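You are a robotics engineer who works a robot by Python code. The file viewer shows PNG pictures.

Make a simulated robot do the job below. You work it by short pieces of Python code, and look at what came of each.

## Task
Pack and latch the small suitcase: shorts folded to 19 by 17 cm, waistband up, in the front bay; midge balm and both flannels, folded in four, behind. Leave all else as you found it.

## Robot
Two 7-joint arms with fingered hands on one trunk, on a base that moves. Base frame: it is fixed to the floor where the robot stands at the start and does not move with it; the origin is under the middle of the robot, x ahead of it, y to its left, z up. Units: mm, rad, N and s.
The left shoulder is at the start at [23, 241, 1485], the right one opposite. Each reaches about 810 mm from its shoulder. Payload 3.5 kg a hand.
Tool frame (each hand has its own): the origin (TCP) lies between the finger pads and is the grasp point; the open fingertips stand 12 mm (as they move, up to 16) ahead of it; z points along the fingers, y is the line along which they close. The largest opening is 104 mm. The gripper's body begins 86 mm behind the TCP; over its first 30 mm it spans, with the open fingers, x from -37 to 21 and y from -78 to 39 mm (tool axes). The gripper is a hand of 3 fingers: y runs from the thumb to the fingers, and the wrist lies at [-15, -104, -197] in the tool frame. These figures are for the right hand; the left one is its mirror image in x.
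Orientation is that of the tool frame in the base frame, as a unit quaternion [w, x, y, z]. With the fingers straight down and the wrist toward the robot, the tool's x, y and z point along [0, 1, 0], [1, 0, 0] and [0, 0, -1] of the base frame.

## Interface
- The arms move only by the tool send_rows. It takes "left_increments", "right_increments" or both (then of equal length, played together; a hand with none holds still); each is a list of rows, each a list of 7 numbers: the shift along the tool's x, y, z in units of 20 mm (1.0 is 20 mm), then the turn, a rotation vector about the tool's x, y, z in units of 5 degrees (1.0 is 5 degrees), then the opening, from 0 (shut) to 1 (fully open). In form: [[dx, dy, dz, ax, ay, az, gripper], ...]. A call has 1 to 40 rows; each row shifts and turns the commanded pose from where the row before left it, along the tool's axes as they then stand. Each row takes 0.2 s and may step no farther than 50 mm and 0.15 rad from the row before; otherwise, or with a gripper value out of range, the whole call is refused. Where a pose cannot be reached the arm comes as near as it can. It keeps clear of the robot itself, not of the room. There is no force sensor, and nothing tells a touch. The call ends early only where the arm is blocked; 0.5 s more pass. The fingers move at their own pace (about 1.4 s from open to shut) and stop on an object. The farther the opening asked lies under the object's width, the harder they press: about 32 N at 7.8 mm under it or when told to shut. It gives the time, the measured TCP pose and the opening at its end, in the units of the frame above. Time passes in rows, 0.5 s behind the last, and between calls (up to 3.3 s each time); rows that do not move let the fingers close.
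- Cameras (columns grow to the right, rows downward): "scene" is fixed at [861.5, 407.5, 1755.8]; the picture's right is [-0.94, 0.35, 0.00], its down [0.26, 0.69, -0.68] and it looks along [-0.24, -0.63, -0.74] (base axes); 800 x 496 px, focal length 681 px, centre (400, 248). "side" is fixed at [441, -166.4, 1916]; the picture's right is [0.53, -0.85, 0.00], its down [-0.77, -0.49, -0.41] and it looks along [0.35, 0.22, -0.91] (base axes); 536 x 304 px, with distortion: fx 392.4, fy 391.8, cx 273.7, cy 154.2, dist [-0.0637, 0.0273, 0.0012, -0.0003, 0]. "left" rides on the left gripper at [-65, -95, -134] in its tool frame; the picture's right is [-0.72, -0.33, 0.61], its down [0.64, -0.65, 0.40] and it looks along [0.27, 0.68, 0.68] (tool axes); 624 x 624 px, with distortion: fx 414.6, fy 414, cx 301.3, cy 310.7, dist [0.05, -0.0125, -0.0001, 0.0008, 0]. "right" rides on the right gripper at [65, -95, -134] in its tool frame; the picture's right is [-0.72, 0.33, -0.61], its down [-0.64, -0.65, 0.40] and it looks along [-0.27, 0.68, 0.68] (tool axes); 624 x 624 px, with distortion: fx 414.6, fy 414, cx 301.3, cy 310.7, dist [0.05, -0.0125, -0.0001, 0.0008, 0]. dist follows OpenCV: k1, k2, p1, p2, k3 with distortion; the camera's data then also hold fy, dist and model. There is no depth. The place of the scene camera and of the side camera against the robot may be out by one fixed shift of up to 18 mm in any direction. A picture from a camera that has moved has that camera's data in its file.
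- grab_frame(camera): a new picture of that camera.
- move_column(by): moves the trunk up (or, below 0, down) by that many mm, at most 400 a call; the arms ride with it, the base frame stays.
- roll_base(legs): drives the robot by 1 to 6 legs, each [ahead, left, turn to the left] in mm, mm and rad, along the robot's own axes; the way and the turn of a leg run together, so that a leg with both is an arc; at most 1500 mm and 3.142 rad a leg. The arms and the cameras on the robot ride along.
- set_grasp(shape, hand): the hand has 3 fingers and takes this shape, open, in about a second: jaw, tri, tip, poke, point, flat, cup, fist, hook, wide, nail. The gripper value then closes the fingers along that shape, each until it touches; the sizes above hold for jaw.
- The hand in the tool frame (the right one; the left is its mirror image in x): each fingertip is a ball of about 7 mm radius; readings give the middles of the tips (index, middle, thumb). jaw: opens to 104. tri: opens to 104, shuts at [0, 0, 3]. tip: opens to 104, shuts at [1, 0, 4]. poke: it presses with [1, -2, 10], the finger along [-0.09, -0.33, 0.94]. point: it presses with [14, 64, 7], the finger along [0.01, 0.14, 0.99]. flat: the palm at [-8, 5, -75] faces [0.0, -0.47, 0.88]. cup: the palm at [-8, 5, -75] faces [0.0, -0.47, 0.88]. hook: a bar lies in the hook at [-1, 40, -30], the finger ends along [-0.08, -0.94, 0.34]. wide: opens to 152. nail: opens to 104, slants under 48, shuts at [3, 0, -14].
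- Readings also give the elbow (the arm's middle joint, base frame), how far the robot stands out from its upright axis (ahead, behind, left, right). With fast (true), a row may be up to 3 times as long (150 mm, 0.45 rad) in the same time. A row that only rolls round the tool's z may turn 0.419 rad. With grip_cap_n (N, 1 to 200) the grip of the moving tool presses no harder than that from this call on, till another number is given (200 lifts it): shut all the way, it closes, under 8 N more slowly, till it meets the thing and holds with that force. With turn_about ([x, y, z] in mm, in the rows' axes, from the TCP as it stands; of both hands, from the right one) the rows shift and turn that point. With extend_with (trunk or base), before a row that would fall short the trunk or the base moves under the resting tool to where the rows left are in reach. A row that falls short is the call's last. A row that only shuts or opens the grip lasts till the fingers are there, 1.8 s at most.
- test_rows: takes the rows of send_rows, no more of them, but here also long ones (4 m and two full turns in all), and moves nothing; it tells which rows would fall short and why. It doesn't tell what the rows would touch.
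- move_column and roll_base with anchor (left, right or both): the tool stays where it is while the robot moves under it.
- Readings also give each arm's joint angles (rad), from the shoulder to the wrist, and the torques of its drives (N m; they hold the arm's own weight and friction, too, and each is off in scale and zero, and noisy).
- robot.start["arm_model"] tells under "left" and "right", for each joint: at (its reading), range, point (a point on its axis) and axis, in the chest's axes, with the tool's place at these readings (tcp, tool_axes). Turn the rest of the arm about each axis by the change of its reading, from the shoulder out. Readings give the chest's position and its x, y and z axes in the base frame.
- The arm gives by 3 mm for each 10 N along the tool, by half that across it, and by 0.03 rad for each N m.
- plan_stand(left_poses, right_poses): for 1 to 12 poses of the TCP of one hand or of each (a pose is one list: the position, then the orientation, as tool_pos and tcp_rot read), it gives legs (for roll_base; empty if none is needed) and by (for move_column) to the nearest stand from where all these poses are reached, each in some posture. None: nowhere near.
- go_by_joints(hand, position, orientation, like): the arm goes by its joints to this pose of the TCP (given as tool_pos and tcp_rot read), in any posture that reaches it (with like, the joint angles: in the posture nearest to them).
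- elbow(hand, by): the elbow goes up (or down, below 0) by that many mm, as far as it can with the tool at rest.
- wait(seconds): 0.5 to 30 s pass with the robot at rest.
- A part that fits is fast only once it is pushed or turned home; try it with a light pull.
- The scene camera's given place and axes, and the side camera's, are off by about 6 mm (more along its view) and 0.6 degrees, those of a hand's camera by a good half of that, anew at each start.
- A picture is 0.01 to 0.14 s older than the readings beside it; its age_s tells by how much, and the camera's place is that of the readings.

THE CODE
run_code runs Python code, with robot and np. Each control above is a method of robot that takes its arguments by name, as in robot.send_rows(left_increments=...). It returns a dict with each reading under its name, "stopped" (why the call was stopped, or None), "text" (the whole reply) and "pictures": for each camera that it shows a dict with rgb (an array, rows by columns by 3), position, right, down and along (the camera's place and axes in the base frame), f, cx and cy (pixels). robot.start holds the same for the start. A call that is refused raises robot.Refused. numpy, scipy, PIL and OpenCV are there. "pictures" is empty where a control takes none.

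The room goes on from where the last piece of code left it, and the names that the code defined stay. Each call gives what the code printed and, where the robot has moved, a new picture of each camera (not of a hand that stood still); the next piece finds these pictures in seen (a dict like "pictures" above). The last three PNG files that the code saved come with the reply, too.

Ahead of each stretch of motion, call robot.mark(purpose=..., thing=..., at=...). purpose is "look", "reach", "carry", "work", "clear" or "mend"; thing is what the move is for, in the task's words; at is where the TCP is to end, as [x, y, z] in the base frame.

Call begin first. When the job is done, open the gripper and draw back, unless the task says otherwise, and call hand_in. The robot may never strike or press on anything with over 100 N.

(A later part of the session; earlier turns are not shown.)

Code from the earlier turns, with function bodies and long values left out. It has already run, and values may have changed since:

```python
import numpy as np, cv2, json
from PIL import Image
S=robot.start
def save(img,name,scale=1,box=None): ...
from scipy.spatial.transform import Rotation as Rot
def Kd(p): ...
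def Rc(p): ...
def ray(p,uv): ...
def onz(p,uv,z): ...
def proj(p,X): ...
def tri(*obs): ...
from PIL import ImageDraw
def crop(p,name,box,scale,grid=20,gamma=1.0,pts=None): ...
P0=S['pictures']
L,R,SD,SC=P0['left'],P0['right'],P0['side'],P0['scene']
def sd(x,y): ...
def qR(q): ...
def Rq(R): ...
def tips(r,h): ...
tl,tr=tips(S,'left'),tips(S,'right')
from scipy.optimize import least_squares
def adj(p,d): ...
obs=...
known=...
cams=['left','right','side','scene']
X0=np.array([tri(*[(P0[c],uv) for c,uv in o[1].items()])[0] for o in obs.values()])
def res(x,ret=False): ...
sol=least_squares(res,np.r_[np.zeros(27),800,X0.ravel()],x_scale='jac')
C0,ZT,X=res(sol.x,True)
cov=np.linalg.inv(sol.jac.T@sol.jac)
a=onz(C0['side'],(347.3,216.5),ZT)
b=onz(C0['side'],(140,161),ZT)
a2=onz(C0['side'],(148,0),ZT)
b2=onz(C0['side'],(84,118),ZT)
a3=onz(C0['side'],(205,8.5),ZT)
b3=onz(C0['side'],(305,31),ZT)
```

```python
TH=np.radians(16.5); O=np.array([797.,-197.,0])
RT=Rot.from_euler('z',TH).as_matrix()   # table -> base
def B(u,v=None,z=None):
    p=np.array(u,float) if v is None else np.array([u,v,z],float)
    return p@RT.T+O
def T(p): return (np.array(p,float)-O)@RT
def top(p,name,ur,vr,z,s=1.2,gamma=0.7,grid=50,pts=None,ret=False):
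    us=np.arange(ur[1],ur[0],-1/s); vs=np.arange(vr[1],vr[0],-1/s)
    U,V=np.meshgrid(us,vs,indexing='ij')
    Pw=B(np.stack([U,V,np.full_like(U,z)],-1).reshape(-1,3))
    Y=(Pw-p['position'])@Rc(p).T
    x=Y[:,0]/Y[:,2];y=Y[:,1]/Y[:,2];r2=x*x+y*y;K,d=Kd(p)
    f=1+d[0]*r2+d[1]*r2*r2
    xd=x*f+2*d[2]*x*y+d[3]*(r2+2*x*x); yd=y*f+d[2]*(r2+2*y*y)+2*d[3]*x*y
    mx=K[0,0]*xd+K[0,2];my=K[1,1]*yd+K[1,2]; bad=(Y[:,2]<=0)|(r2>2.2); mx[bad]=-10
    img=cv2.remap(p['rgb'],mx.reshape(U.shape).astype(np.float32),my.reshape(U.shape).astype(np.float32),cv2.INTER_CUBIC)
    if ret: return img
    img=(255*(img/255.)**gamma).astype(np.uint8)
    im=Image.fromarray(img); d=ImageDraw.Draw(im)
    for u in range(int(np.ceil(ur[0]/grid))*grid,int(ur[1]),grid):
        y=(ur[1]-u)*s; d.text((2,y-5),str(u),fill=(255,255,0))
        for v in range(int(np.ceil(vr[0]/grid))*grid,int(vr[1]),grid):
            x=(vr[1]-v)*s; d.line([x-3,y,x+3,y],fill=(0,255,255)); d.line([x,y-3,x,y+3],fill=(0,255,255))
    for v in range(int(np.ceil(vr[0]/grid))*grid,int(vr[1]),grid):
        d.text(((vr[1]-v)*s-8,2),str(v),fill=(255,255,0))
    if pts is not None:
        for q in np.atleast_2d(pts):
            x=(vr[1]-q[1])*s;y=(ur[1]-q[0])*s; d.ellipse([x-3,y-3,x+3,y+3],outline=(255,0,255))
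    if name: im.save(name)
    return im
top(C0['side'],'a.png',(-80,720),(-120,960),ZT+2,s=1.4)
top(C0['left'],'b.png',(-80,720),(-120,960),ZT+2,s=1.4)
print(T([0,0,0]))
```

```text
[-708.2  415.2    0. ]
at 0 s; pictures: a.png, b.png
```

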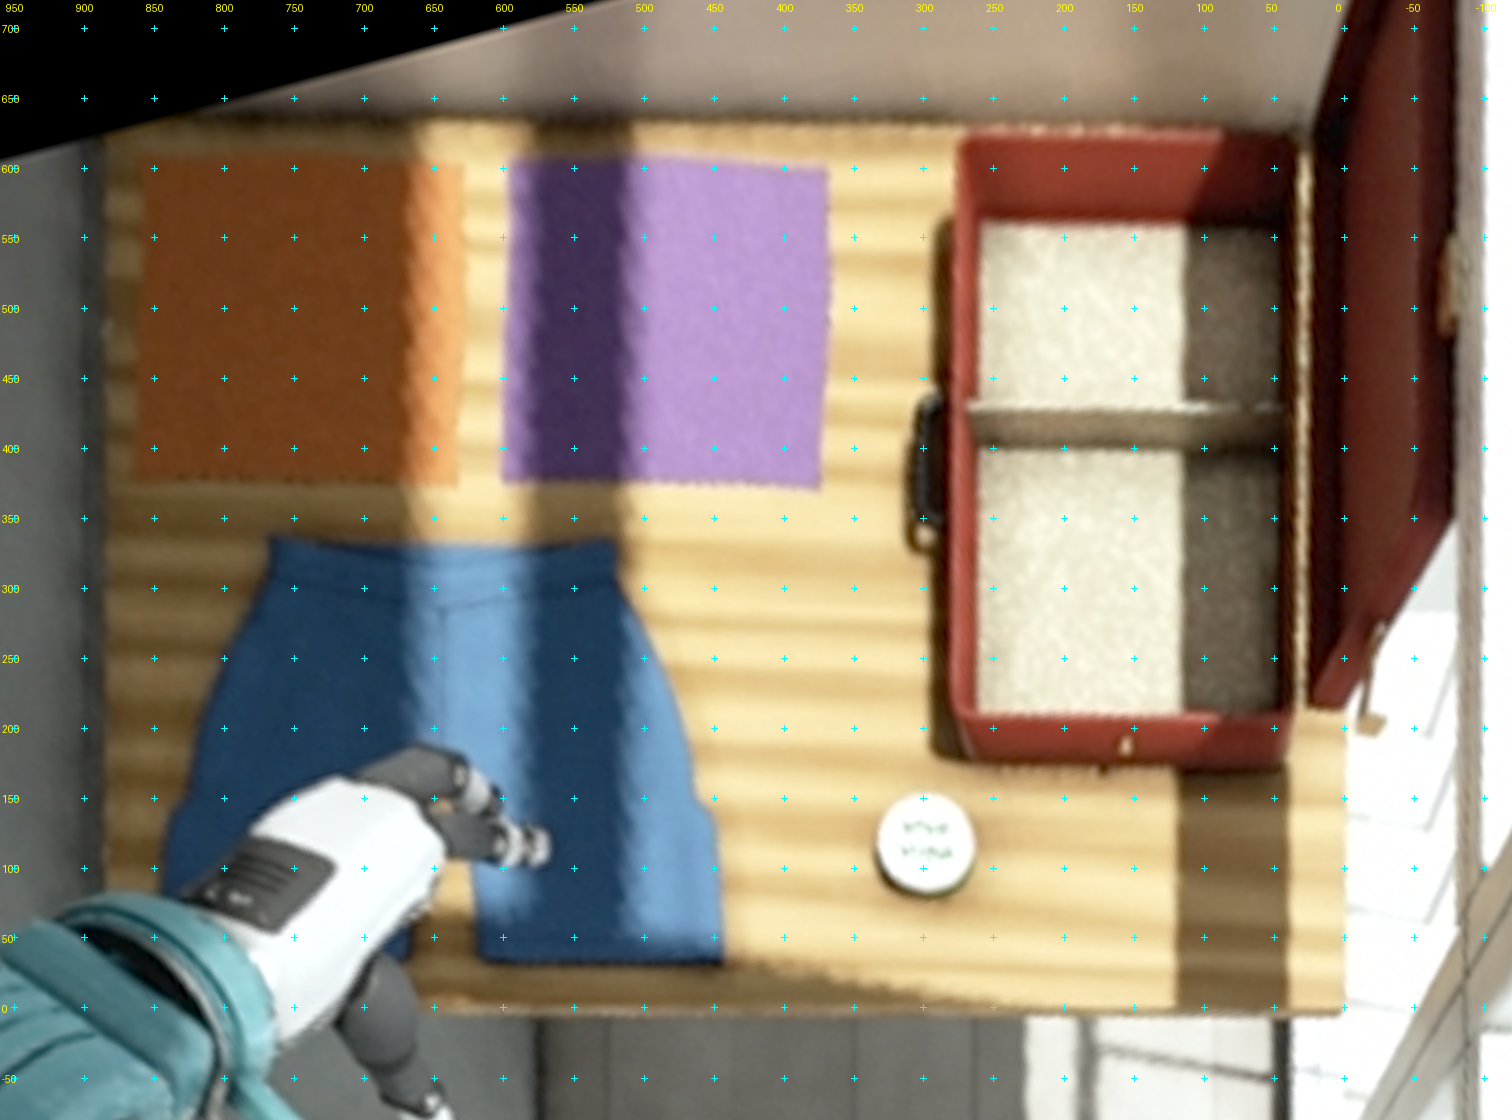

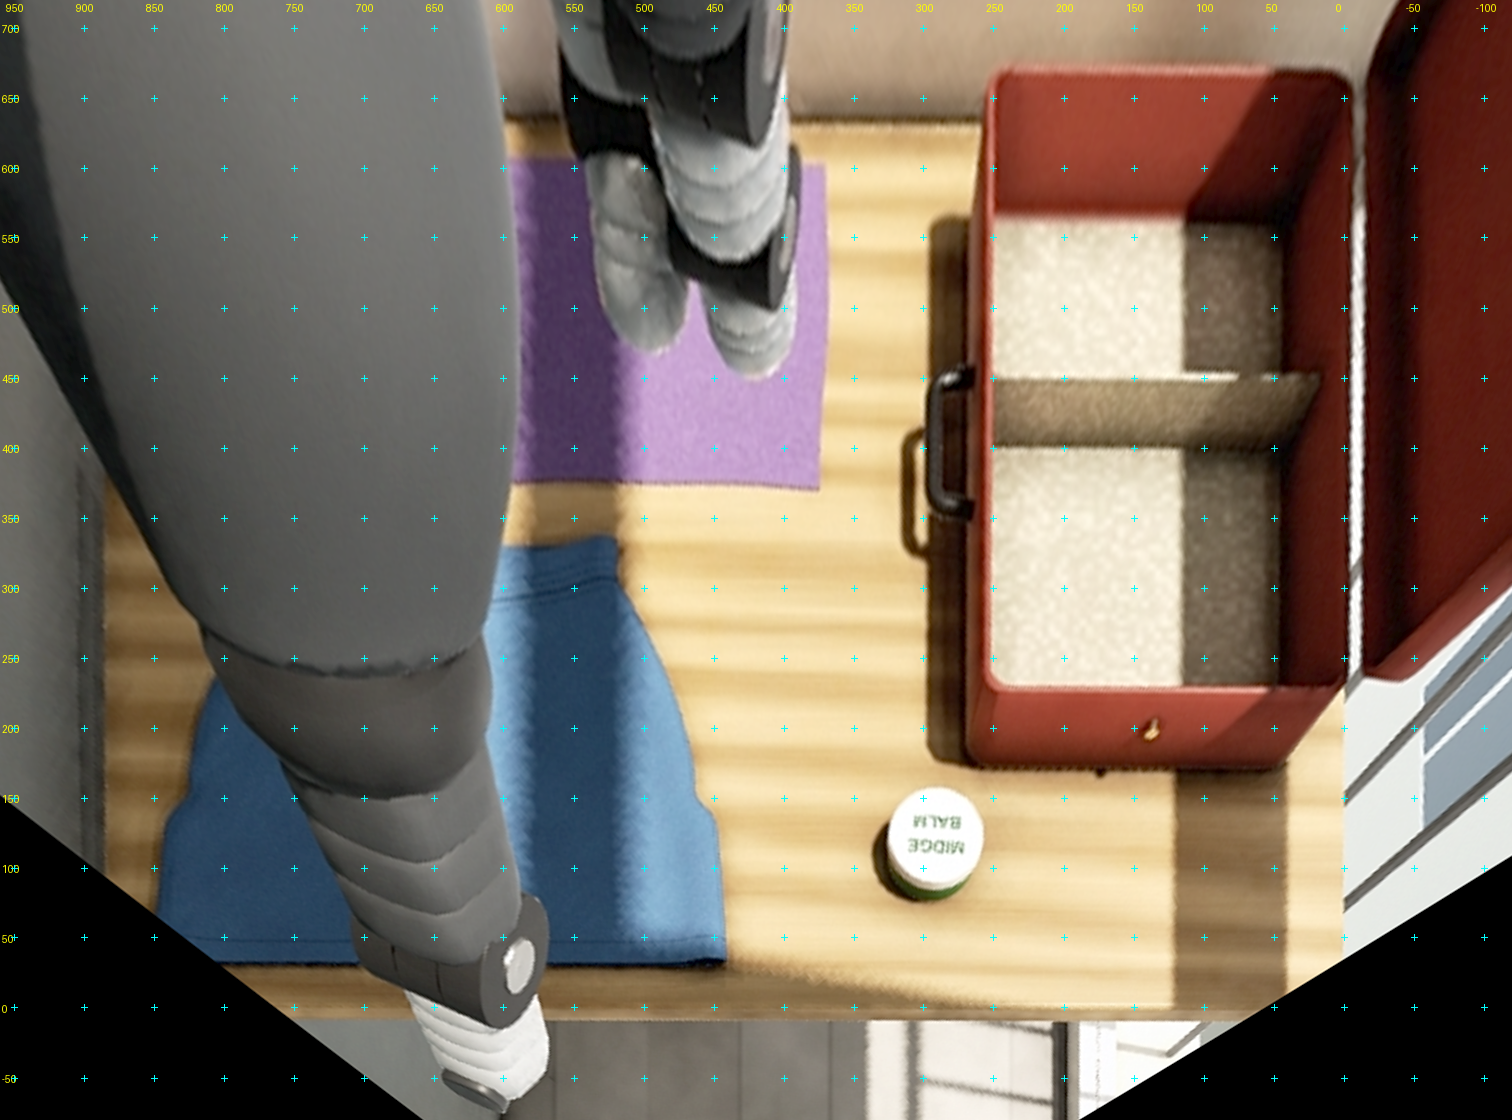

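```python
sc=C0['scene']
ang=np.linspace(0,2*np.pi,48)
pts=[]
for r,z in [(240,250),(60,600),(60,800),(150,800)]:
    pts+=list(proj(sc,np.c_[r*np.cos(ang),r*np.sin(ang),np.full(48,z)]))
crop(sc,'a.png',(520,0,800,496),2.8,grid=0,gamma=0.8,pts=np.array(pts))
Rdown=np.array([[0,1,0],[1,0,0],[0,0,-1.]]).T
def ori(yaw=0,pitch=0,roll=0):
    """table-frame attitude: yaw about up; pitch>0 fingers point to tool +y side (wrist sinks); roll about tool y"""
    return RT@Rot.from_euler('z',yaw,degrees=True).as_matrix()@Rdown@Rot.from_euler('x',-pitch,degrees=True).as_matrix()@Rot.from_euler('y',roll,degrees=True).as_matrix()
print(RT.T@ori(0,20))
def pose(p,R): return list(map(float,B(p)))+Rq(R)
for lp,rp in [([pose([310,520,815],ori(-90)),pose([310,760,815],ori(-30))],[pose([50,450,815],ori(90)),pose([50,840,815],ori(90)),pose([480,150,830],ori(0))]),
              ([pose([600,840,815],ori(0))],[pose([600,640,815],ori(0))]),
              ([pose([380,840,815],ori(0))],[pose([380,640,815],ori(0)),pose([540,150,830],ori(0))])]:
    r=robot.plan_stand(left_poses=lp,right_poses=rp); print(r['text'])
crop(C0['side'],'b.png',(0,0,536,304),2.8,grid=0,gamma=0.7)
```

```text
[[-0.   0.9  0.3]
 [ 1.   0.   0. ]
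 [ 0.   0.3 -0.9]]
legs: None
by: None
legs: None
by: None
legs: [[450.0, 225.0, 0.0], [0.0, 0.0, 0.524]]
by: -400.0
at 0 s; pictures: scene, side, a.png, b.png
```

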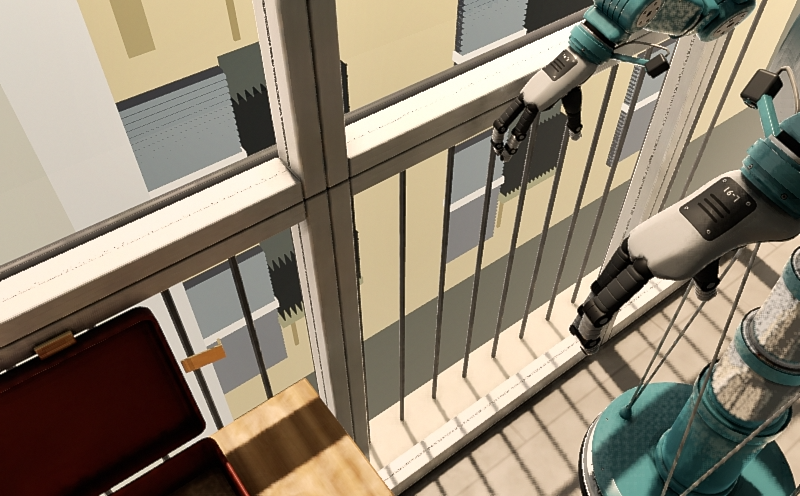

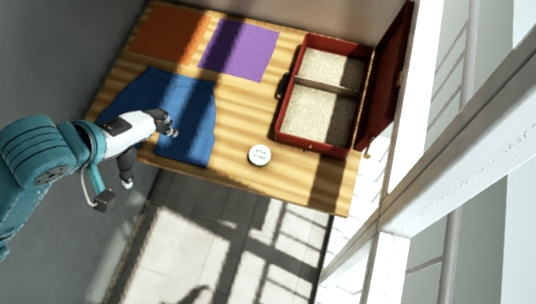

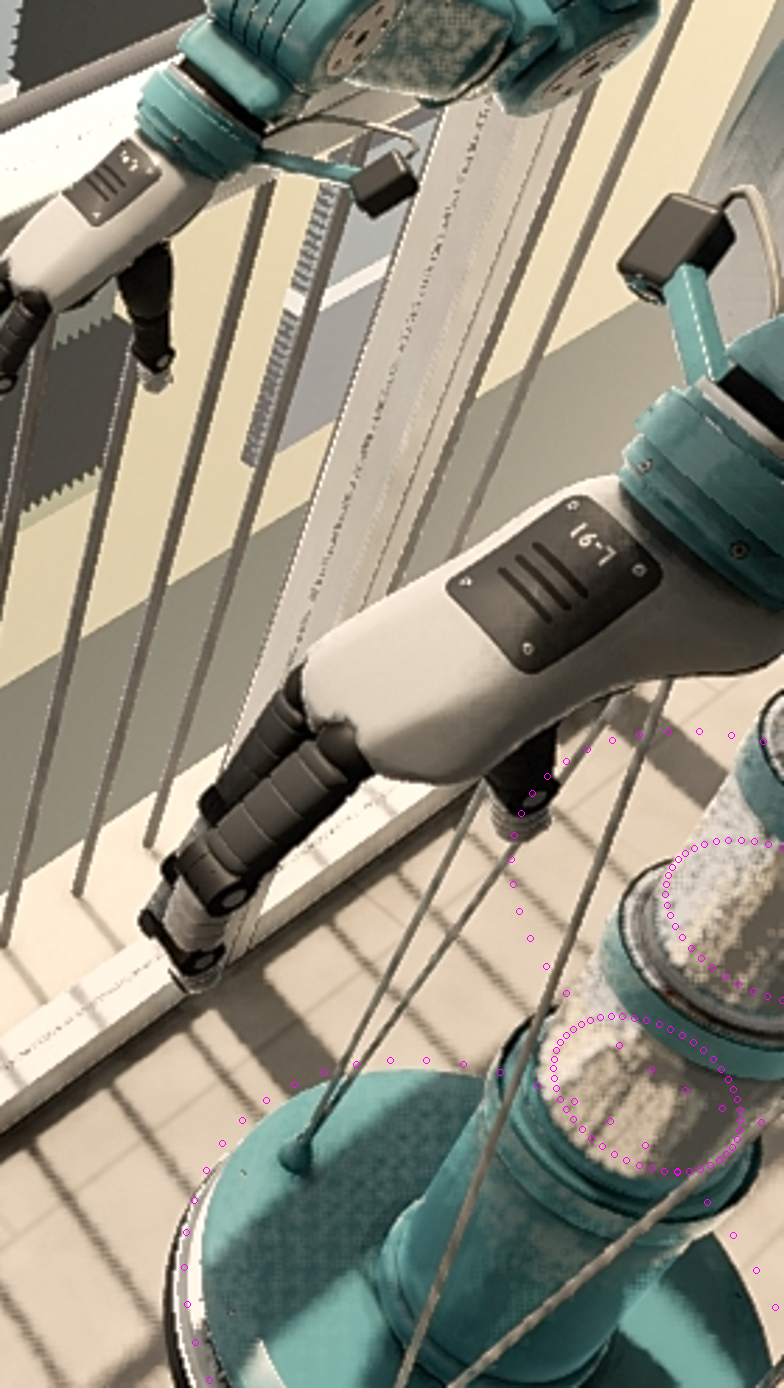

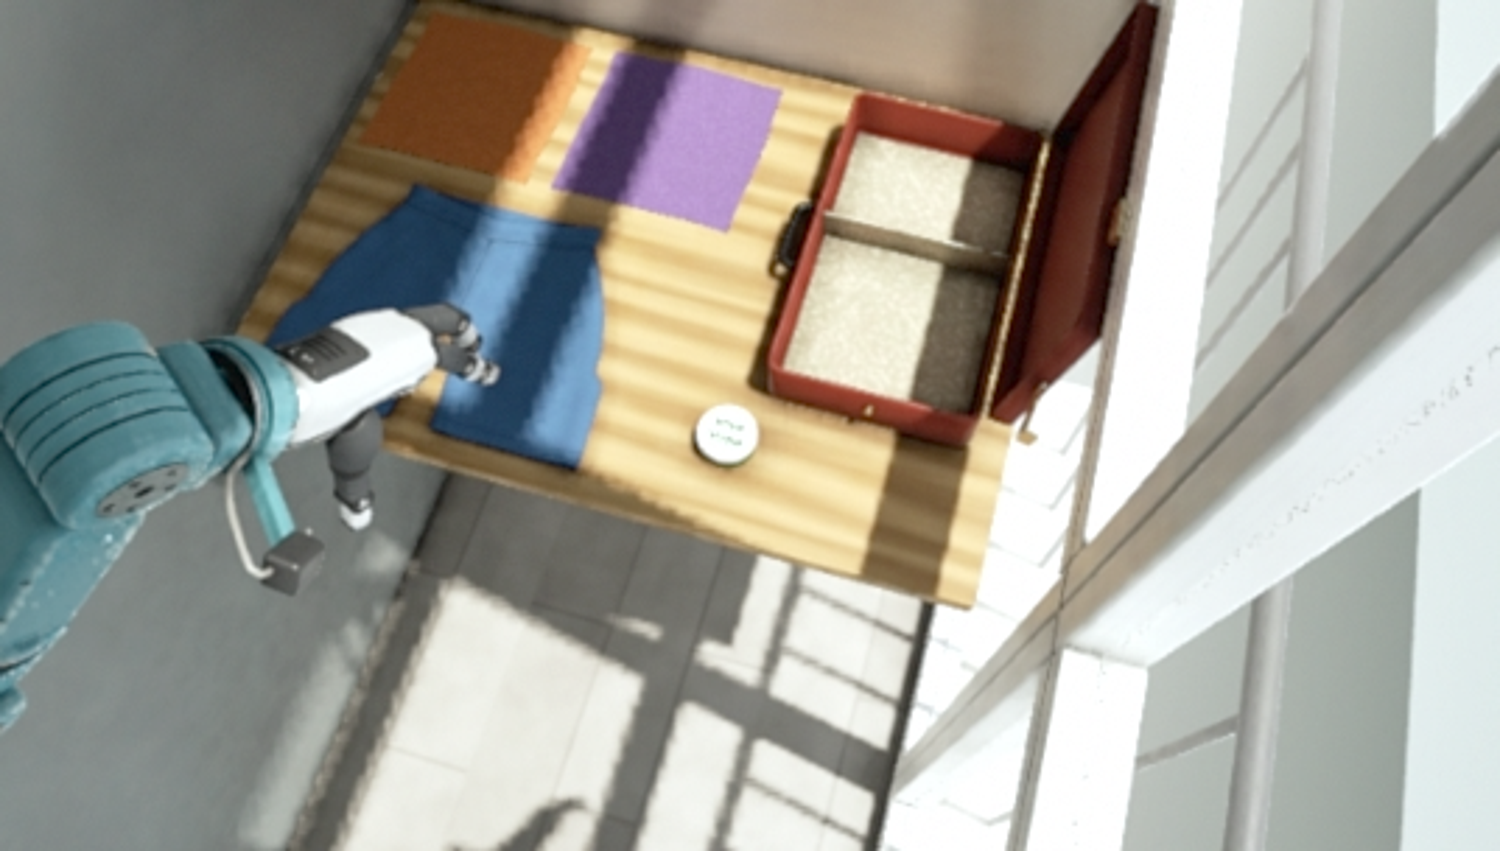

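```python
AM=S['arm_model']
def rotv(a,t):
    a=np.asarray(a);c,s=np.cos(t),np.sin(t);Kx=np.array([[0,-a[2],a[1]],[a[2],0,-a[0]],[-a[1],a[0],0]])
    return np.eye(3)+s*Kx+(1-c)*Kx@Kx
for h in AM:
    m=AM[h]
    for k in ('at','range','point','axis','tcp','tool_axes'): m[k]=np.array(m[k],float)
    m['axis']/=np.linalg.norm(m['axis'],axis=1)[:,None]
def fk(h,q):
    m=AM[h];Rm=np.eye(3);t=np.zeros(3);ps=[];ax=[]
    for i in range(7):
        p=Rm@m['point'][i]+t;a=Rm@m['axis'][i];ps.append(p);ax.append(a)
        Ri=rotv(a,q[i]-m['at'][i]);Rm=Ri@Rm;t=Ri@(t-p)+p
    return Rm@m['tcp']+t,Rm@m['tool_axes'].T,np.array(ps),np.array(ax)
def ik(h,p,Rm,q0,iters=60,elb=None,w=0.0):
    m=AM[h];q=np.array(q0,float);lo,hi=m['range'][:,0]+.03,m['range'][:,1]-.03
    for _ in range(iters):
        pt,Rt,ps,ax=fk(h,q)
        e=np.r_[(p-pt)/200,Rot.from_matrix(Rm@Rt.T).as_rotvec()]
        if np.linalg.norm(e)<1e-3: break
        J=np.vstack([np.cross(ax,pt-ps).T/200,ax.T])
        for _2 in range(3):
            dq=J.T@np.linalg.solve(J@J.T+2e-3*np.eye(6),e)
            bad=((q<=lo+1e-6)&(dq<0))|((q>=hi-1e-6)&(dq>0))
            if not bad.any(): break
            J[:,bad]=0
        n=np.abs(dq).max(); dq*=min(1,.35/max(n,1e-9))
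        q=np.clip(q+dq,lo,hi)
    return q,np.linalg.norm(e[:3])*200,np.degrees(np.linalg.norm(e[3:]))
def chest_at(u,v,yaw,z):
    return B([u,v,z]),RT@Rot.from_euler('z',yaw,degrees=True).as_matrix()
def sols(h,ch,p,Rm,n=10,seed=0):
    cp,cR=ch;rng=np.random.default_rng(seed);m=AM[h];out=[]
    for i in range(n):
        q0=np.array([.5,.4,-.2,1.5,.2,-1.2,.4])+rng.normal(size=7)*[.4,.3,.5,.3,.8,.4,.8]*(i>0)
        q,e,ea=ik(h,cR.T@(B(p)-cp),cR.T@Rm,q0)
        if e<2 and ea<1:
            ps=fk(h,q)[2]@cR.T+cp; out.append((q,T(ps[3]),T(ps[5])))
    return out
np.set_printoptions(precision=2)
ch=chest_at(-230,480,0,1250)
import time
t0=time.time()
for h,p,o in [('left',[310,525,815],(-90,0)),('left',[310,525,815],(-60,0)),('right',[60,450,815],(90,0)),('right',[60,450,815],(60,0)),('left',[310,760,815],(-60,-20)),('right',[60,840,815],(90,0)),('right',[60,840,815],(60,0)),('left',[385,840,815],(0,0)),('right',[385,640,815],(0,0)),('right',[480,150,830],(0,0)),('right',[480,150,830],(0,20))]:
    s=sols(h,ch,p,ori(*o)); print(h,p,o,len(s))
    for x in s[:2]: print('   ',x[0],x[1].round(),x[2].round())
print(time.time()-t0)
```

```text
left [310, 525, 815] (-90, 0) 0
left [310, 525, 815] (-60, 0) 10
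    [ 0.78  0.11 -0.72  0.92  0.95 -1.   -0.71] [  17.  735. 1050.] [ 271.  623. 1012.]
    [ 0.77  0.1  -0.68  0.92  0.92 -1.01 -0.72] [  15.  732. 1048.] [ 271.  623. 1012.]
right [60, 450, 815] (90, 0) 10
    [ 0.31  0.43 -0.85  1.89  0.92 -1.24 -0.68] [-105.  133.  987.] [  75.  346. 1012.]
    [ 0.33  0.44 -0.87  1.89  0.93 -1.22 -0.67] [-102.  130.  989.] [  75.  346. 1012.]
right [60, 450, 815] (60, 0) 10
    [ 0.09  0.38 -0.76  2.05  0.46 -1.2  -0.18] [-164.  147.  965.] [  21.  352. 1012.]
    [ 0.18  0.45 -0.87  2.05  0.48 -1.15 -0.06] [-142.  127.  977.] [  21.  352. 1012.]
left [310, 760, 815] (-60, -20) 10
    [ 0.91  0.33 -0.62  0.7   0.92 -1.29 -1.  ] [  33.  804. 1089.] [ 308.  794. 1036.]
    [ 0.91  0.34 -0.62  0.7   0.93 -1.29 -0.99] [  33.  804. 1090.] [ 308.  794. 1036.]
right [60, 840, 815] (90, 0) 0
right [60, 840, 815] (60, 0) 0
left [385, 840, 815] (0, 0) 10
    [ 0.77  0.37 -0.3   0.74  0.54 -0.83 -0.1 ] [   8.  821. 1065.] [ 281.  855. 1012.]
    [ 0.78  0.4  -0.42  0.74  0.61 -0.81 -0.05] [   8.  829. 1069.] [ 280.  855. 1012.]
right [385, 640, 815] (0, 0) 0
right [480, 150, 830] (0, 0) 0
right [480, 150, 830] (0, 20) 0
0.8572778701782227
at 0 s; pictures: none, as the robot has not moved
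```

```python
r=robot.test_rows(right_increments=[[5,0,-3,0,0,0,1]]); print(r['text']); print(r.keys())
sc=C0['scene']
# rod anchor on the base
for z in (200,250,300): print(z,onz(sc,(626,413),z))
# window: floor line, wall floor line
sdc=C0['side']
for uv in [(333,218),(312,298),(160,170),(148,200),(110,290)]: print(uv,T(onz(sdc,uv,0)))
for uv in [(400,492),(500,420),(660,305)]: print('scene',uv,T(onz(sc,uv,0)))
crop(sc,'a.png',(180,60,480,400),4,grid=10,gamma=0.9)
crop(C0['right'],'b.png',(340,0,624,240),4,grid=10,gamma=0.9)
crop(sdc,'c.png',(340,130,536,304),6,grid=10,gamma=1.6)
```

```text
every row is in reach
right fingertips at the last pose, as now bent (base frame): [[453.0, -154.0, 1169.0], [454.0, -171.0, 1168.0], [336.0, -160.0, 1170.0]]
dict_keys(['stopped', 'text', 'every row is in reach', 'right fingertips at the last pose, as now bent (base frame)', 'pictures'])
200 [  34.73 -194.62  200.  ]
250 [  61.48 -175.45  250.  ]
300 [  88.23 -156.28  300.  ]
(333, 218) [222.58 -21.39   0.  ]
(312, 298) [-172.78  -10.25    0.  ]
(160, 170) [227.61 906.96   0.  ]
(148, 200) [ 57.7  902.99   0.  ]
(110, 290) [-399.56  903.46    0.  ]
scene (400, 492) [-207.99  -29.92    0.  ]
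scene (500, 420) [-556.23  -24.13    0.  ]
scene (660, 305) [-1241.62   -12.21     0.  ]
at 0 s; pictures: scene, side, a.png, b.png, c.png
```

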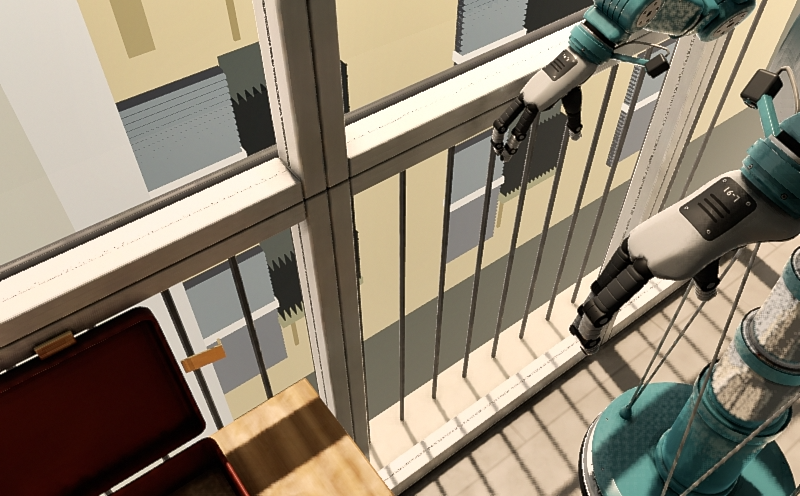

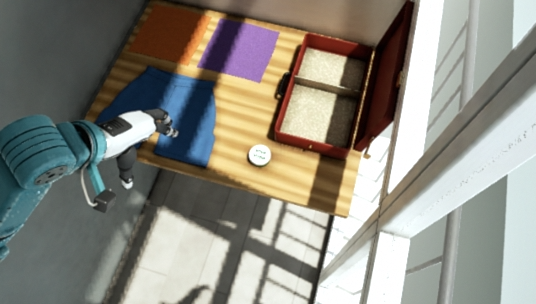

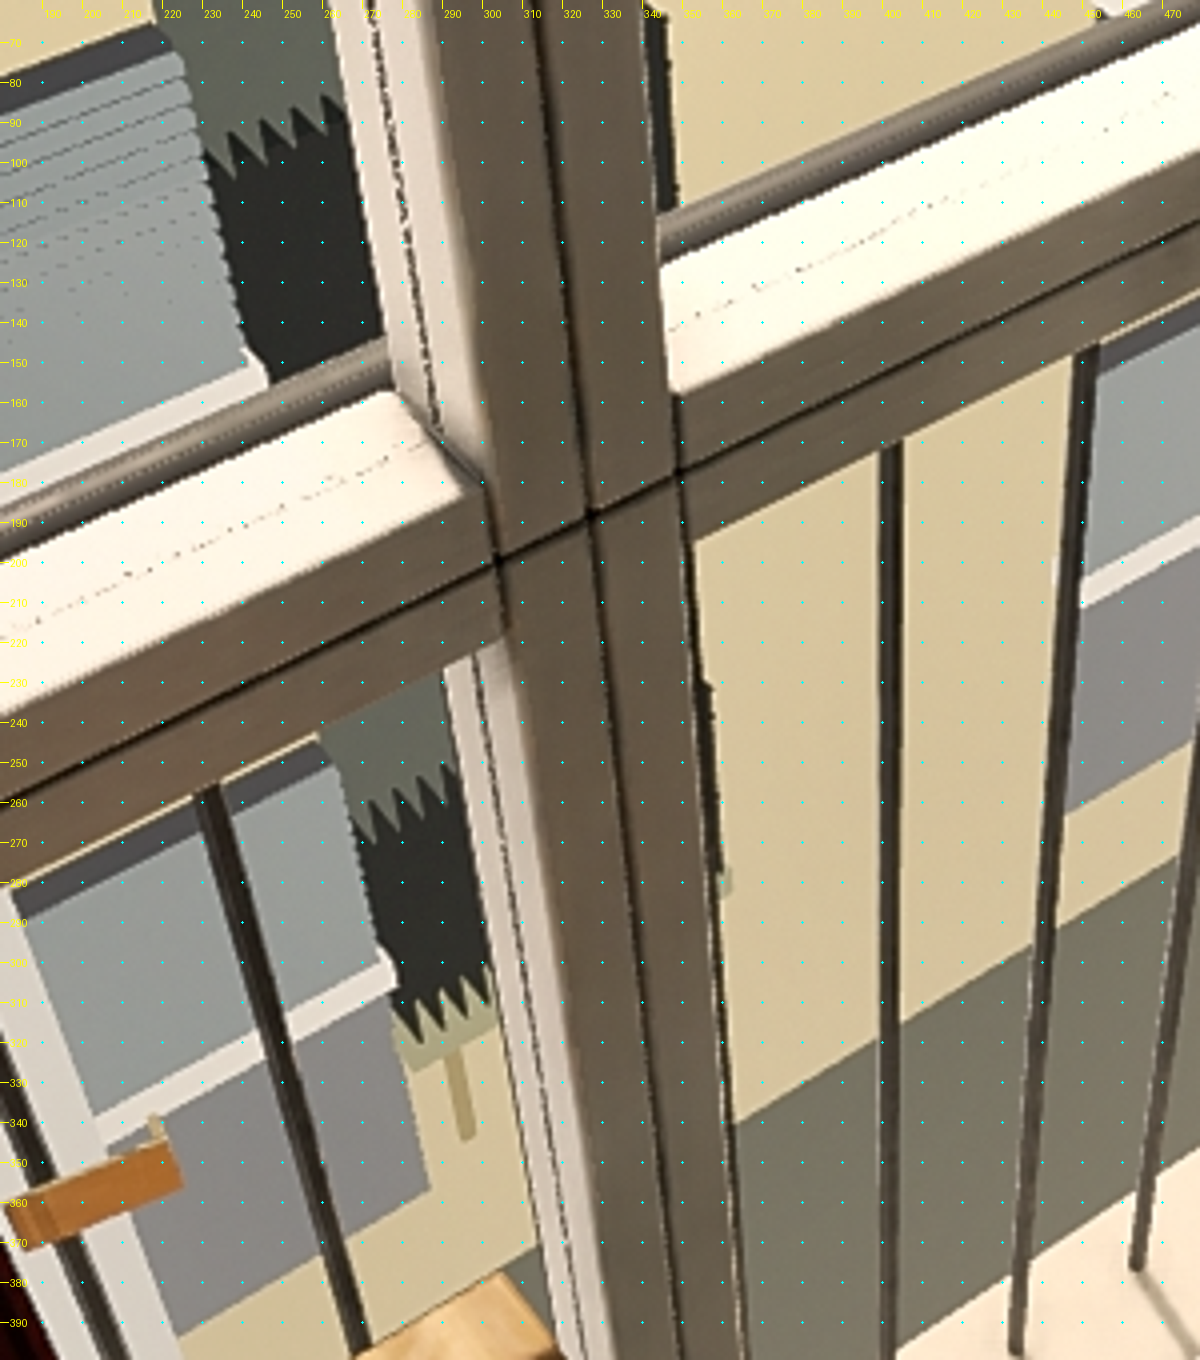

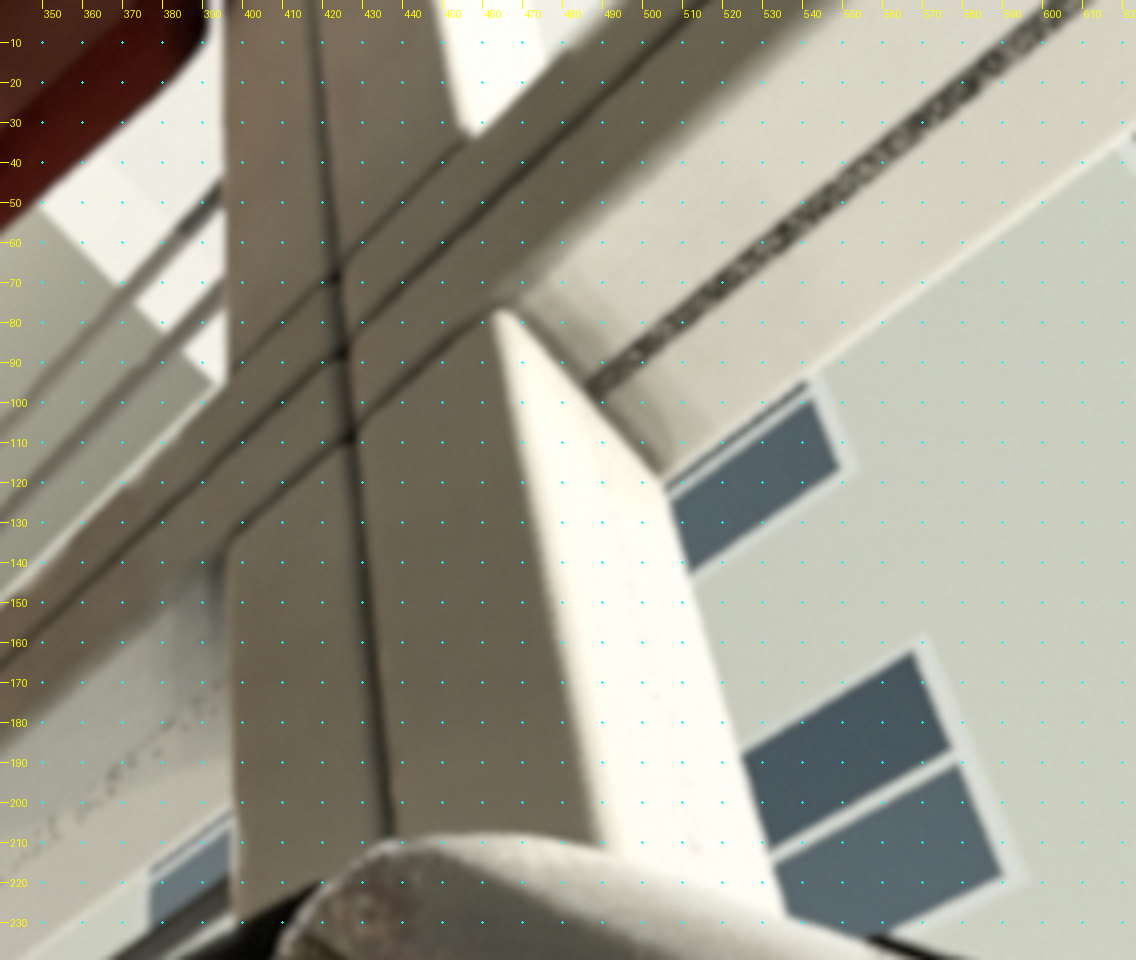

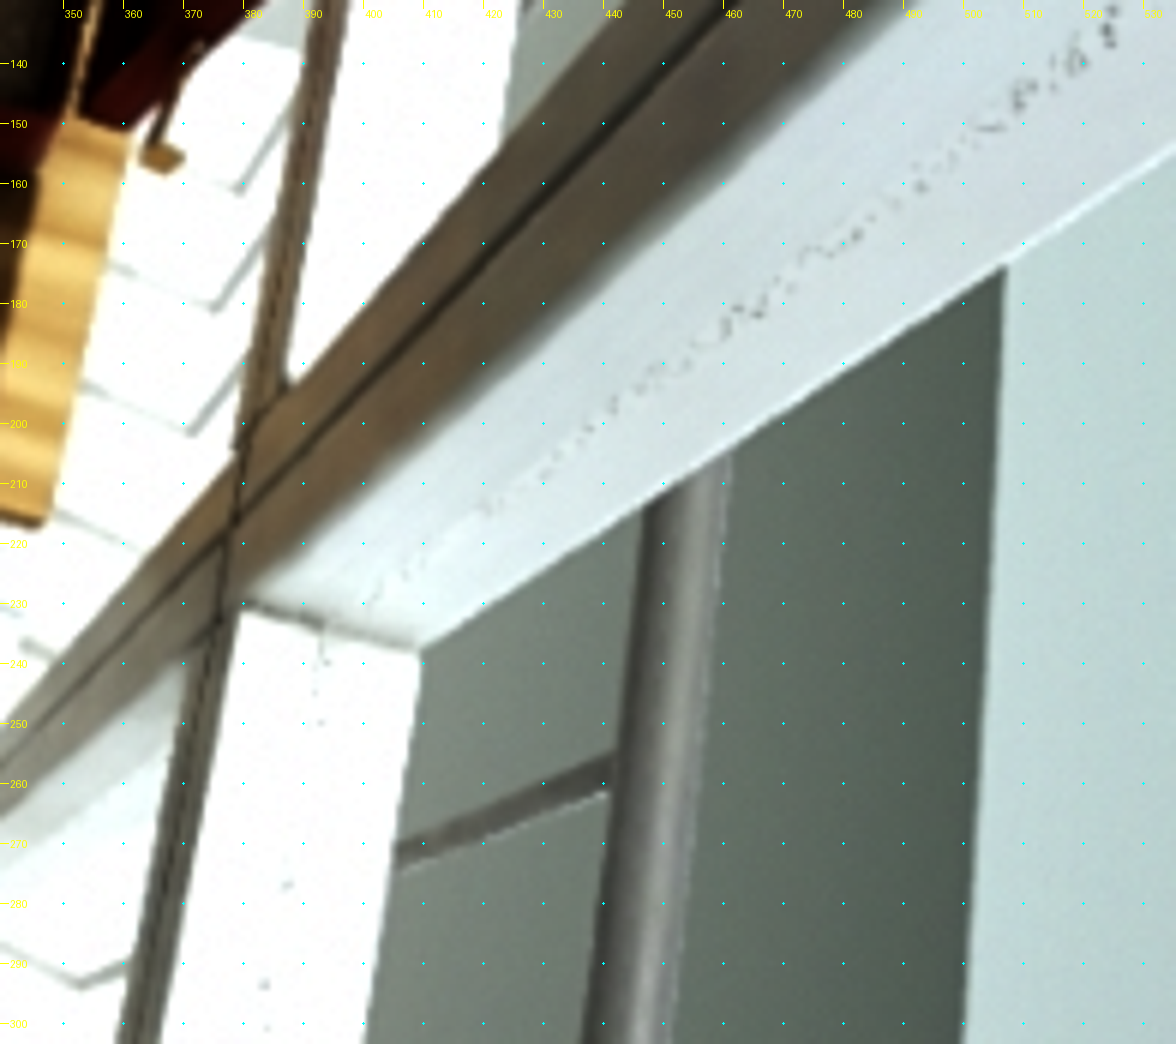

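```python
X,e=tri((C0['scene'],(327.3,188.3)),(C0['right'],(425.3,87.5)),(C0['side'],(378.5,216))); print('window cross',T(X),e)
def onu(p,uv,u):
    o,v=ray(p,uv);o=T(o);v=v@RT;return o+v*(u-o[0])/v[0]
def onv(p,uv,vv):
    o,v=ray(p,uv);o=T(o);v=v@RT;return o+v*(vv-o[1])/v[1]
def onZ(p,uv,z): return T(onz(p,uv,z))
for uv in [(272,114),(262,103),(255,103),(232,133),(390,8),(103,31),(181.5,70)]: print('R',uv,onu(C0['right'],uv,175))
for uv in [(148,320),(143,307),(205,426),(210,437),(183,361),(188,372)]: print('SC',uv,onu(C0['scene'],uv,175))
print('tab',T(tri((C0['scene'],(76,340)),(C0['side'],(396.5,86.5)))[0]),T(tri((C0['scene'],(40,360)),(C0['side'],(399,71)))[0]))
def segd(a,b,c,d):
    t=np.linspace(0,1,9)[:,None];A=a+(b-a)*t;Bb=c+(d-c)*t
    return np.linalg.norm(A[:,None]-Bb[None],axis=2).min()
def evalstand(st,seq,verbose=False):
    ch=chest_at(*st);cp,cR=ch;worst=9;out=[]
    qs={'left':np.array([.6,.3,-.4,1.3,.3,-1.2,.2]),'right':np.array([.6,.3,-.4,1.3,.3,-1.2,.2])}
    for k in seq:
        arms={}
        for h,(p,o) in k.items():
            q,e,ea=ik(h,cR.T@(B(p)-cp),cR.T@ori(*o),qs[h]); qs[h]=q
            ps=T(fk(h,q)[2]@cR.T+cp); arms[h]=ps
            mg=np.min(np.r_[q-AM[h]['range'][:,0],AM[h]['range'][:,1]-q])
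            if e>2 or ea>1: mg=-e/100-ea/10
            worst=min(worst,mg)
            if verbose: print(h,p,o,'mg %.2f'%mg,q,'el',ps[3].round(),'wr',ps[5].round())
        if len(arms)==2 and verbose:
            a,b=arms['left'],arms['right']
            print('   gap',round(min(segd(x,y,z,w) for x,y in [(a[1],a[3]),(a[3],a[5]),(a[5],np.array(k['left'][0]))] for z,w in [(b[1],b[3]),(b[3],b[5]),(b[5],np.array(k['right'][0]))])))
    return worst
ph1=[{'right':([55,450,812],(75,0)),'left':([315,530,812],(-70,0))},
     {'right':([55,555,915],(85,-15)),'left':([315,570,865],(-75,10))},
     {'right':([55,655,825],(90,-35)),'left':([315,615,825],(-80,25))}]
best=[]
for v in (420,480,540):
  for yaw in (-30,-15,0,15):
    for z in (1150,1220,1290):
        best.append((evalstand((-225,v,yaw,z),ph1),v,yaw,z))
best.sort(reverse=True); print(best[:8])
evalstand((-225,)+best[0][1:],ph1,True)
```

```text
window cross [ -88.45  -24.22 1141.95] [0.91 1.31 1.7 ]
R (272, 114) [175.    10.92 882.47]
R (262, 103) [175.    33.39 886.47]
R (255, 103) [175.    41.96 878.85]
R (232, 133) [175.    44.04 808.07]
R (390, 8) [ 175.    -26.02 1102.19]
R (103, 31) [175.   265.44 816.75]
R (181.5, 70) [175.   155.07 844.93]
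SC (148, 320) [ 175.    -24.47 1074.33]
SC (143, 307) [ 175.    -13.46 1111.54]
SC (205, 426) [175.    68.95 949.41]
SC (210, 437) [175.    69.99 921.25]
SC (183, 361) [ 175.    123.32 1165.95]
SC (188, 372) [ 175.    125.12 1148.  ]
tab [ 253.69  -17.79 1109.64] [ 295.44  -14.91 1113.5 ]
[(np.float64(0.08379418448038384), 540, 0, 1220), (np.float64(0.03046667493140176), 540, 0, 1150), (np.float64(-0.2489194292171477), 540, 0, 1290), (np.float64(-0.2664917210299186), 540, 15, 1150), (np.float64(-0.30864828895978935), 480, 15, 1150), (np.float64(-0.4433493605021256), 420, 15, 1150), (np.float64(-0.6178905927875524), 480, 15, 1220), (np.float64(-0.7363742497357574), 420, 15, 1220)]
right [55, 450, 812] (75, 0) mg 0.37 [ 0.11  0.58 -0.65  2.15  0.83 -1.25 -0.48] el [-152.  150.  962.] wr [  43.  345. 1009.]
left [315, 530, 812] (-70, 0) mg 0.36 [ 0.89 -0.04 -0.7   0.75  0.98 -1.07 -0.87] el [  42.  750. 1047.] wr [ 293.  633. 1009.]
   gap 272
right [55, 555, 915] (85, -15) mg 0.14 [ 0.57  0.1  -0.9   2.05  0.76 -1.87 -0.2 ] el [-26. 291. 976.] wr [  66.  504. 1133.]
left [315, 570, 865] (-75, 10) mg 0.53 [ 0.82  0.13 -0.58  1.01  1.16 -1.2  -0.99] el [  32.  804. 1032.] wr [ 294.  706. 1041.]
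   gap 245
right [55, 655, 825] (90, -35) mg 0.08 [ 0.7  -0.32 -1.21  1.26  0.57 -1.74 -0.27] el [ -19.  419. 1013.] wr [  70.  683. 1047.]
left [315, 615, 825] (-80, 25) mg 0.55 [ 0.8   0.15 -0.4   0.66  1.5  -1.23 -1.58] el [  29.  815. 1031.] wr [299. 793. 960.]
   gap 132
at 0 s; pictures: none, as the robot has not moved
```

```python
def mk(d):
    return [{'right':([55,450,812],(75,0)),'left':([315,530,812],(-65,0))},
     {'right':([55,585-d,945],(80,-10)),'left':([315,595-d,885],(-70,5))},
     {'right':([55,705-d,828],(85,-20)),'left':([315,660-d,828],(-70,15))}]
for d in (0,70):
  best=[]
  for u in (-225,-200):
   for v in (480,520,560):
    for yaw in (0,10,20):
     for z in (1170,1220):
        best.append((round(float(evalstand((u,v,yaw,z),mk(d))),2),u,v,yaw,z))
  best.sort(reverse=True); print(d,best[:10])
  evalstand(best[0][1:],mk(d),True)
for h in ('left','right'):
  ph2=[{h:([85,838,812],(75,0))},{h:([85,755,900],(80,5))},{h:([85,680,830],(85,20))}]
  for st in [(-210,540,0,1200),(-210,520,10,1200),(-210,500,20,1200),(-210,480,30,1200)]:
    print(h,st,evalstand(st,ph2,True))
```

```text
0 [(0.13, -225, 560, 0, 1220), (0.08, -200, 560, 0, 1220), (0.07, -225, 520, 10, 1220), (0.05, -200, 520, 10, 1170), (0.05, -200, 480, 10, 1170), (0.05, -225, 560, 0, 1170), (0.04, -200, 560, 10, 1220), (0.04, -200, 560, 0, 1170), (0.04, -200, 520, 10, 1220), (0.04, -225, 520, 10, 1170)]
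right [55, 450, 812] (75, 0) mg 0.36 [ 0.09  0.63 -0.6   2.15  0.89 -1.23 -0.51] el [-159.  155.  970.] wr [  43.  345. 1009.]
left [315, 530, 812] (-65, 0) mg 0.32 [ 0.87 -0.08 -0.7   0.77  0.89 -1.02 -0.73] el [  38.  759. 1044.] wr [ 284.  631. 1009.]
   gap 272
right [55, 585, 945] (80, -10) mg 0.13 [ 0.59  0.09 -0.85  2.12  0.76 -1.88 -0.09] el [-22. 315. 979.] wr [  58.  515. 1157.]
left [315, 595, 885] (-70, 5) mg 0.55 [ 0.84  0.14 -0.61  1.12  1.04 -1.25 -0.78] el [  34.  828. 1036.] wr [ 288.  714. 1072.]
   gap 235
right [55, 705, 828] (85, -20) mg 0.16 [ 0.62 -0.24 -1.15  1.42  0.55 -1.57 -0.21] el [-29. 417. 993.] wr [  67.  673. 1049.]
left [315, 660, 828] (-70, 15) mg 0.65 [ 0.69  0.25 -0.47  1.03  1.28 -1.13 -1.15] el [   3.  863. 1009.] wr [277. 808. 992.]
   gap 167
70 [(0.14, -225, 560, 0, 1220), (0.12, -225, 520, 0, 1220), (0.12, -225, 480, 0, 1220), (0.1, -200, 560, 0, 1220), (0.07, -200, 520, 0, 1220), (0.07, -200, 480, 0, 1220), (0.07, -225, 520, 10, 1220), (0.07, -225, 480, 10, 1220), (0.05, -200, 480, 10, 1170), (0.05, -225, 560, 0, 1170)]
right [55, 450, 812] (75, 0) mg 0.36 [ 0.09  0.63 -0.6   2.15  0.89 -1.23 -0.51] el [-159.  155.  970.] wr [  43.  345. 1009.]
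left [315, 530, 812] (-65, 0) mg 0.32 [ 0.87 -0.08 -0.7   0.77  0.89 -1.02 -0.73] el [  38.  759. 1044.] wr [ 284.  631. 1009.]
   gap 272
right [55, 515, 945] (80, -10) mg 0.14 [ 0.54  0.3  -0.74  2.27  0.91 -1.86 -0.13] el [-34. 249. 980.] wr [  58.  445. 1157.]
left [315, 525, 885] (-70, 5) mg 0.39 [ 0.89 -0.01 -0.66  0.99  0.96 -1.17 -0.72] el [  44.  779. 1048.] wr [ 288.  644. 1072.]
   gap 249
right [55, 635, 828] (85, -20) mg 0.36 [ 0.57 -0.03 -1.11  1.69  0.6  -1.65 -0.22] el [-33. 353. 973.] wr [  67.  603. 1049.]
left [315, 590, 828] (-70, 15) mg 0.53 [ 0.72  0.13 -0.53  1.    1.19 -1.05 -1.06] el [  12.  825. 1010.] wr [277. 738. 992.]
   gap 187
left [85, 838, 812] (75, 0) mg 0.03 [-0.14  0.11 -0.22  2.24 -0.63 -1.98  1.26] el [-205.  808.  899.] wr [  43.  741. 1009.]
left [85, 755, 900] (80, 5) mg -0.15 [-0.07 -0.37 -0.38  2.27 -1.31 -1.98  0.97] el [-183.  661.  922.] wr [  44.  639. 1084.]
left [85, 680, 830] (85, 20) mg -0.39 [-0.12 -0.37 -0.58  1.77 -1.44 -1.98  1.52] el [-199.  656.  924.] wr [ 43. 525. 976.]
left (-210, 540, 0, 1200) -0.3863383853886718
left [85, 838, 812] (75, 0) mg 0.06 [ 0.01  0.14 -0.34  2.11 -0.55 -1.95  1.23] el [-208.  797.  900.] wr [  43.  741. 1009.]
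left [85, 755, 900] (80, 5) mg 0.03 [ 0.03 -0.37 -0.43  2.15 -1.23 -1.98  0.94] el [-178.  648.  924.] wr [  49.  638. 1087.]
left [85, 680, 830] (85, 20) mg -0.15 [-0.03 -0.37 -0.66  1.67 -1.38 -1.98  1.49] el [-197.  639.  925.] wr [ 50. 520. 978.]
left (-210, 520, 10, 1200) -0.14945235926707412
left [85, 838, 812] (75, 0) mg 0.13 [ 0.14  0.08 -0.42  1.97 -0.53 -1.87  1.16] el [-215.  769.  905.] wr [  43.  741. 1009.]
left [85, 755, 900] (80, 5) mg 0.03 [ 0.1  -0.37 -0.48  2.03 -1.14 -1.95  0.93] el [-181.  637.  928.] wr [  49.  638. 1087.]
left [85, 680, 830] (85, 20) mg 0.03 [ 0.05 -0.37 -0.75  1.57 -1.3  -1.97  1.48] el [-197.  625.  927.] wr [ 55. 516. 980.]
left (-210, 500, 20, 1200) 0.02999999999999997
left [85, 838, 812] (75, 0) mg 0.22 [ 0.26  0.01 -0.49  1.8  -0.5  -1.78  1.11] el [-220.  740.  915.] wr [  43.  741. 1009.]
left [85, 755, 900] (80, 5) mg 0.05 [ 0.21 -0.34 -0.57  1.9  -0.99 -1.96  0.96] el [-184.  640.  932.] wr [  49.  638. 1087.]
left [85, 680, 830] (85, 20) mg 0.03 [ 0.12 -0.37 -0.85  1.49 -1.2  -1.93  1.47] el [-203.  612.  931.] wr [ 55. 516. 980.]
left (-210, 480, 30, 1200) 0.02999999999999997
right [85, 838, 812] (75, 0) mg -1.05 [ 1.09 -0.37 -1.79  1.05  0.98 -0.76  0.39] el [  47.  435. 1069.] wr [ 89. 701. 991.]
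right [85, 755, 900] (80, 5) mg 0.31 [ 1.29 -0.09 -1.68  1.62  0.98 -0.82  0.46] el [  95.  355. 1115.] wr [  79.  633. 1087.]
right [85, 680, 830] (85, 20) mg 0.67 [ 1.11  0.27 -1.81  1.77  0.71 -0.36  0.39] el [  74.  246. 1061.] wr [ 86. 514. 980.]
right (-210, 540, 0, 1200) -1.0534280995820307
right [85, 838, 812] (75, 0) mg 0.03 [ 0.86 -0.37 -1.38  1.03  0.63 -0.95  0.24] el [  33.  457. 1027.] wr [  73.  733. 1009.]
right [85, 755, 900] (80, 5) mg 0.38 [ 0.91 -0.02 -1.29  1.69  0.71 -1.17  0.29] el [  85.  361. 1022.] wr [  79.  633. 1087.]
right [85, 680, 830] (85, 20) mg 0.65 [ 0.69  0.38 -1.35  1.86  0.7  -0.65  0.08] el [ 54. 236. 981.] wr [ 86. 514. 980.]
right (-210, 520, 10, 1200) 0.02999999999999997
right [85, 838, 812] (75, 0) mg 0.03 [ 0.61 -0.37 -0.94  1.11  0.26 -1.11  0.06] el [  6. 462. 987.] wr [  73.  733. 1009.]
right [85, 755, 900] (80, 5) mg 0.28 [ 0.54 -0.12 -0.87  1.76  0.39 -1.43  0.01] el [ 29. 392. 954.] wr [  79.  633. 1087.]
right [85, 680, 830] (85, 20) mg 0.57 [ 0.25  0.27 -0.83  1.94  0.6  -0.92 -0.24] el [ -3. 256. 917.] wr [ 86. 514. 980.]
right (-210, 500, 20, 1200) 0.02999999999999997
right [85, 838, 812] (75, 0) mg 0.13 [ 0.6  -0.27 -0.86  1.2   0.21 -1.15  0.15] el [ 30. 459. 976.] wr [  72.  733. 1009.]
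right [85, 755, 900] (80, 5) mg 0.36 [ 0.51 -0.04 -0.8   1.83  0.33 -1.46  0.1 ] el [ 54. 392. 948.] wr [  79.  633. 1087.]
right [85, 680, 830] (85, 20) mg 0.49 [ 0.17  0.34 -0.76  2.02  0.47 -0.9  -0.1 ] el [ 29. 247. 917.] wr [ 86. 514. 980.]
right (-210, 480, 30, 1200) 0.12941618915490571
at 0 s; pictures: none, as the robot has not moved
```

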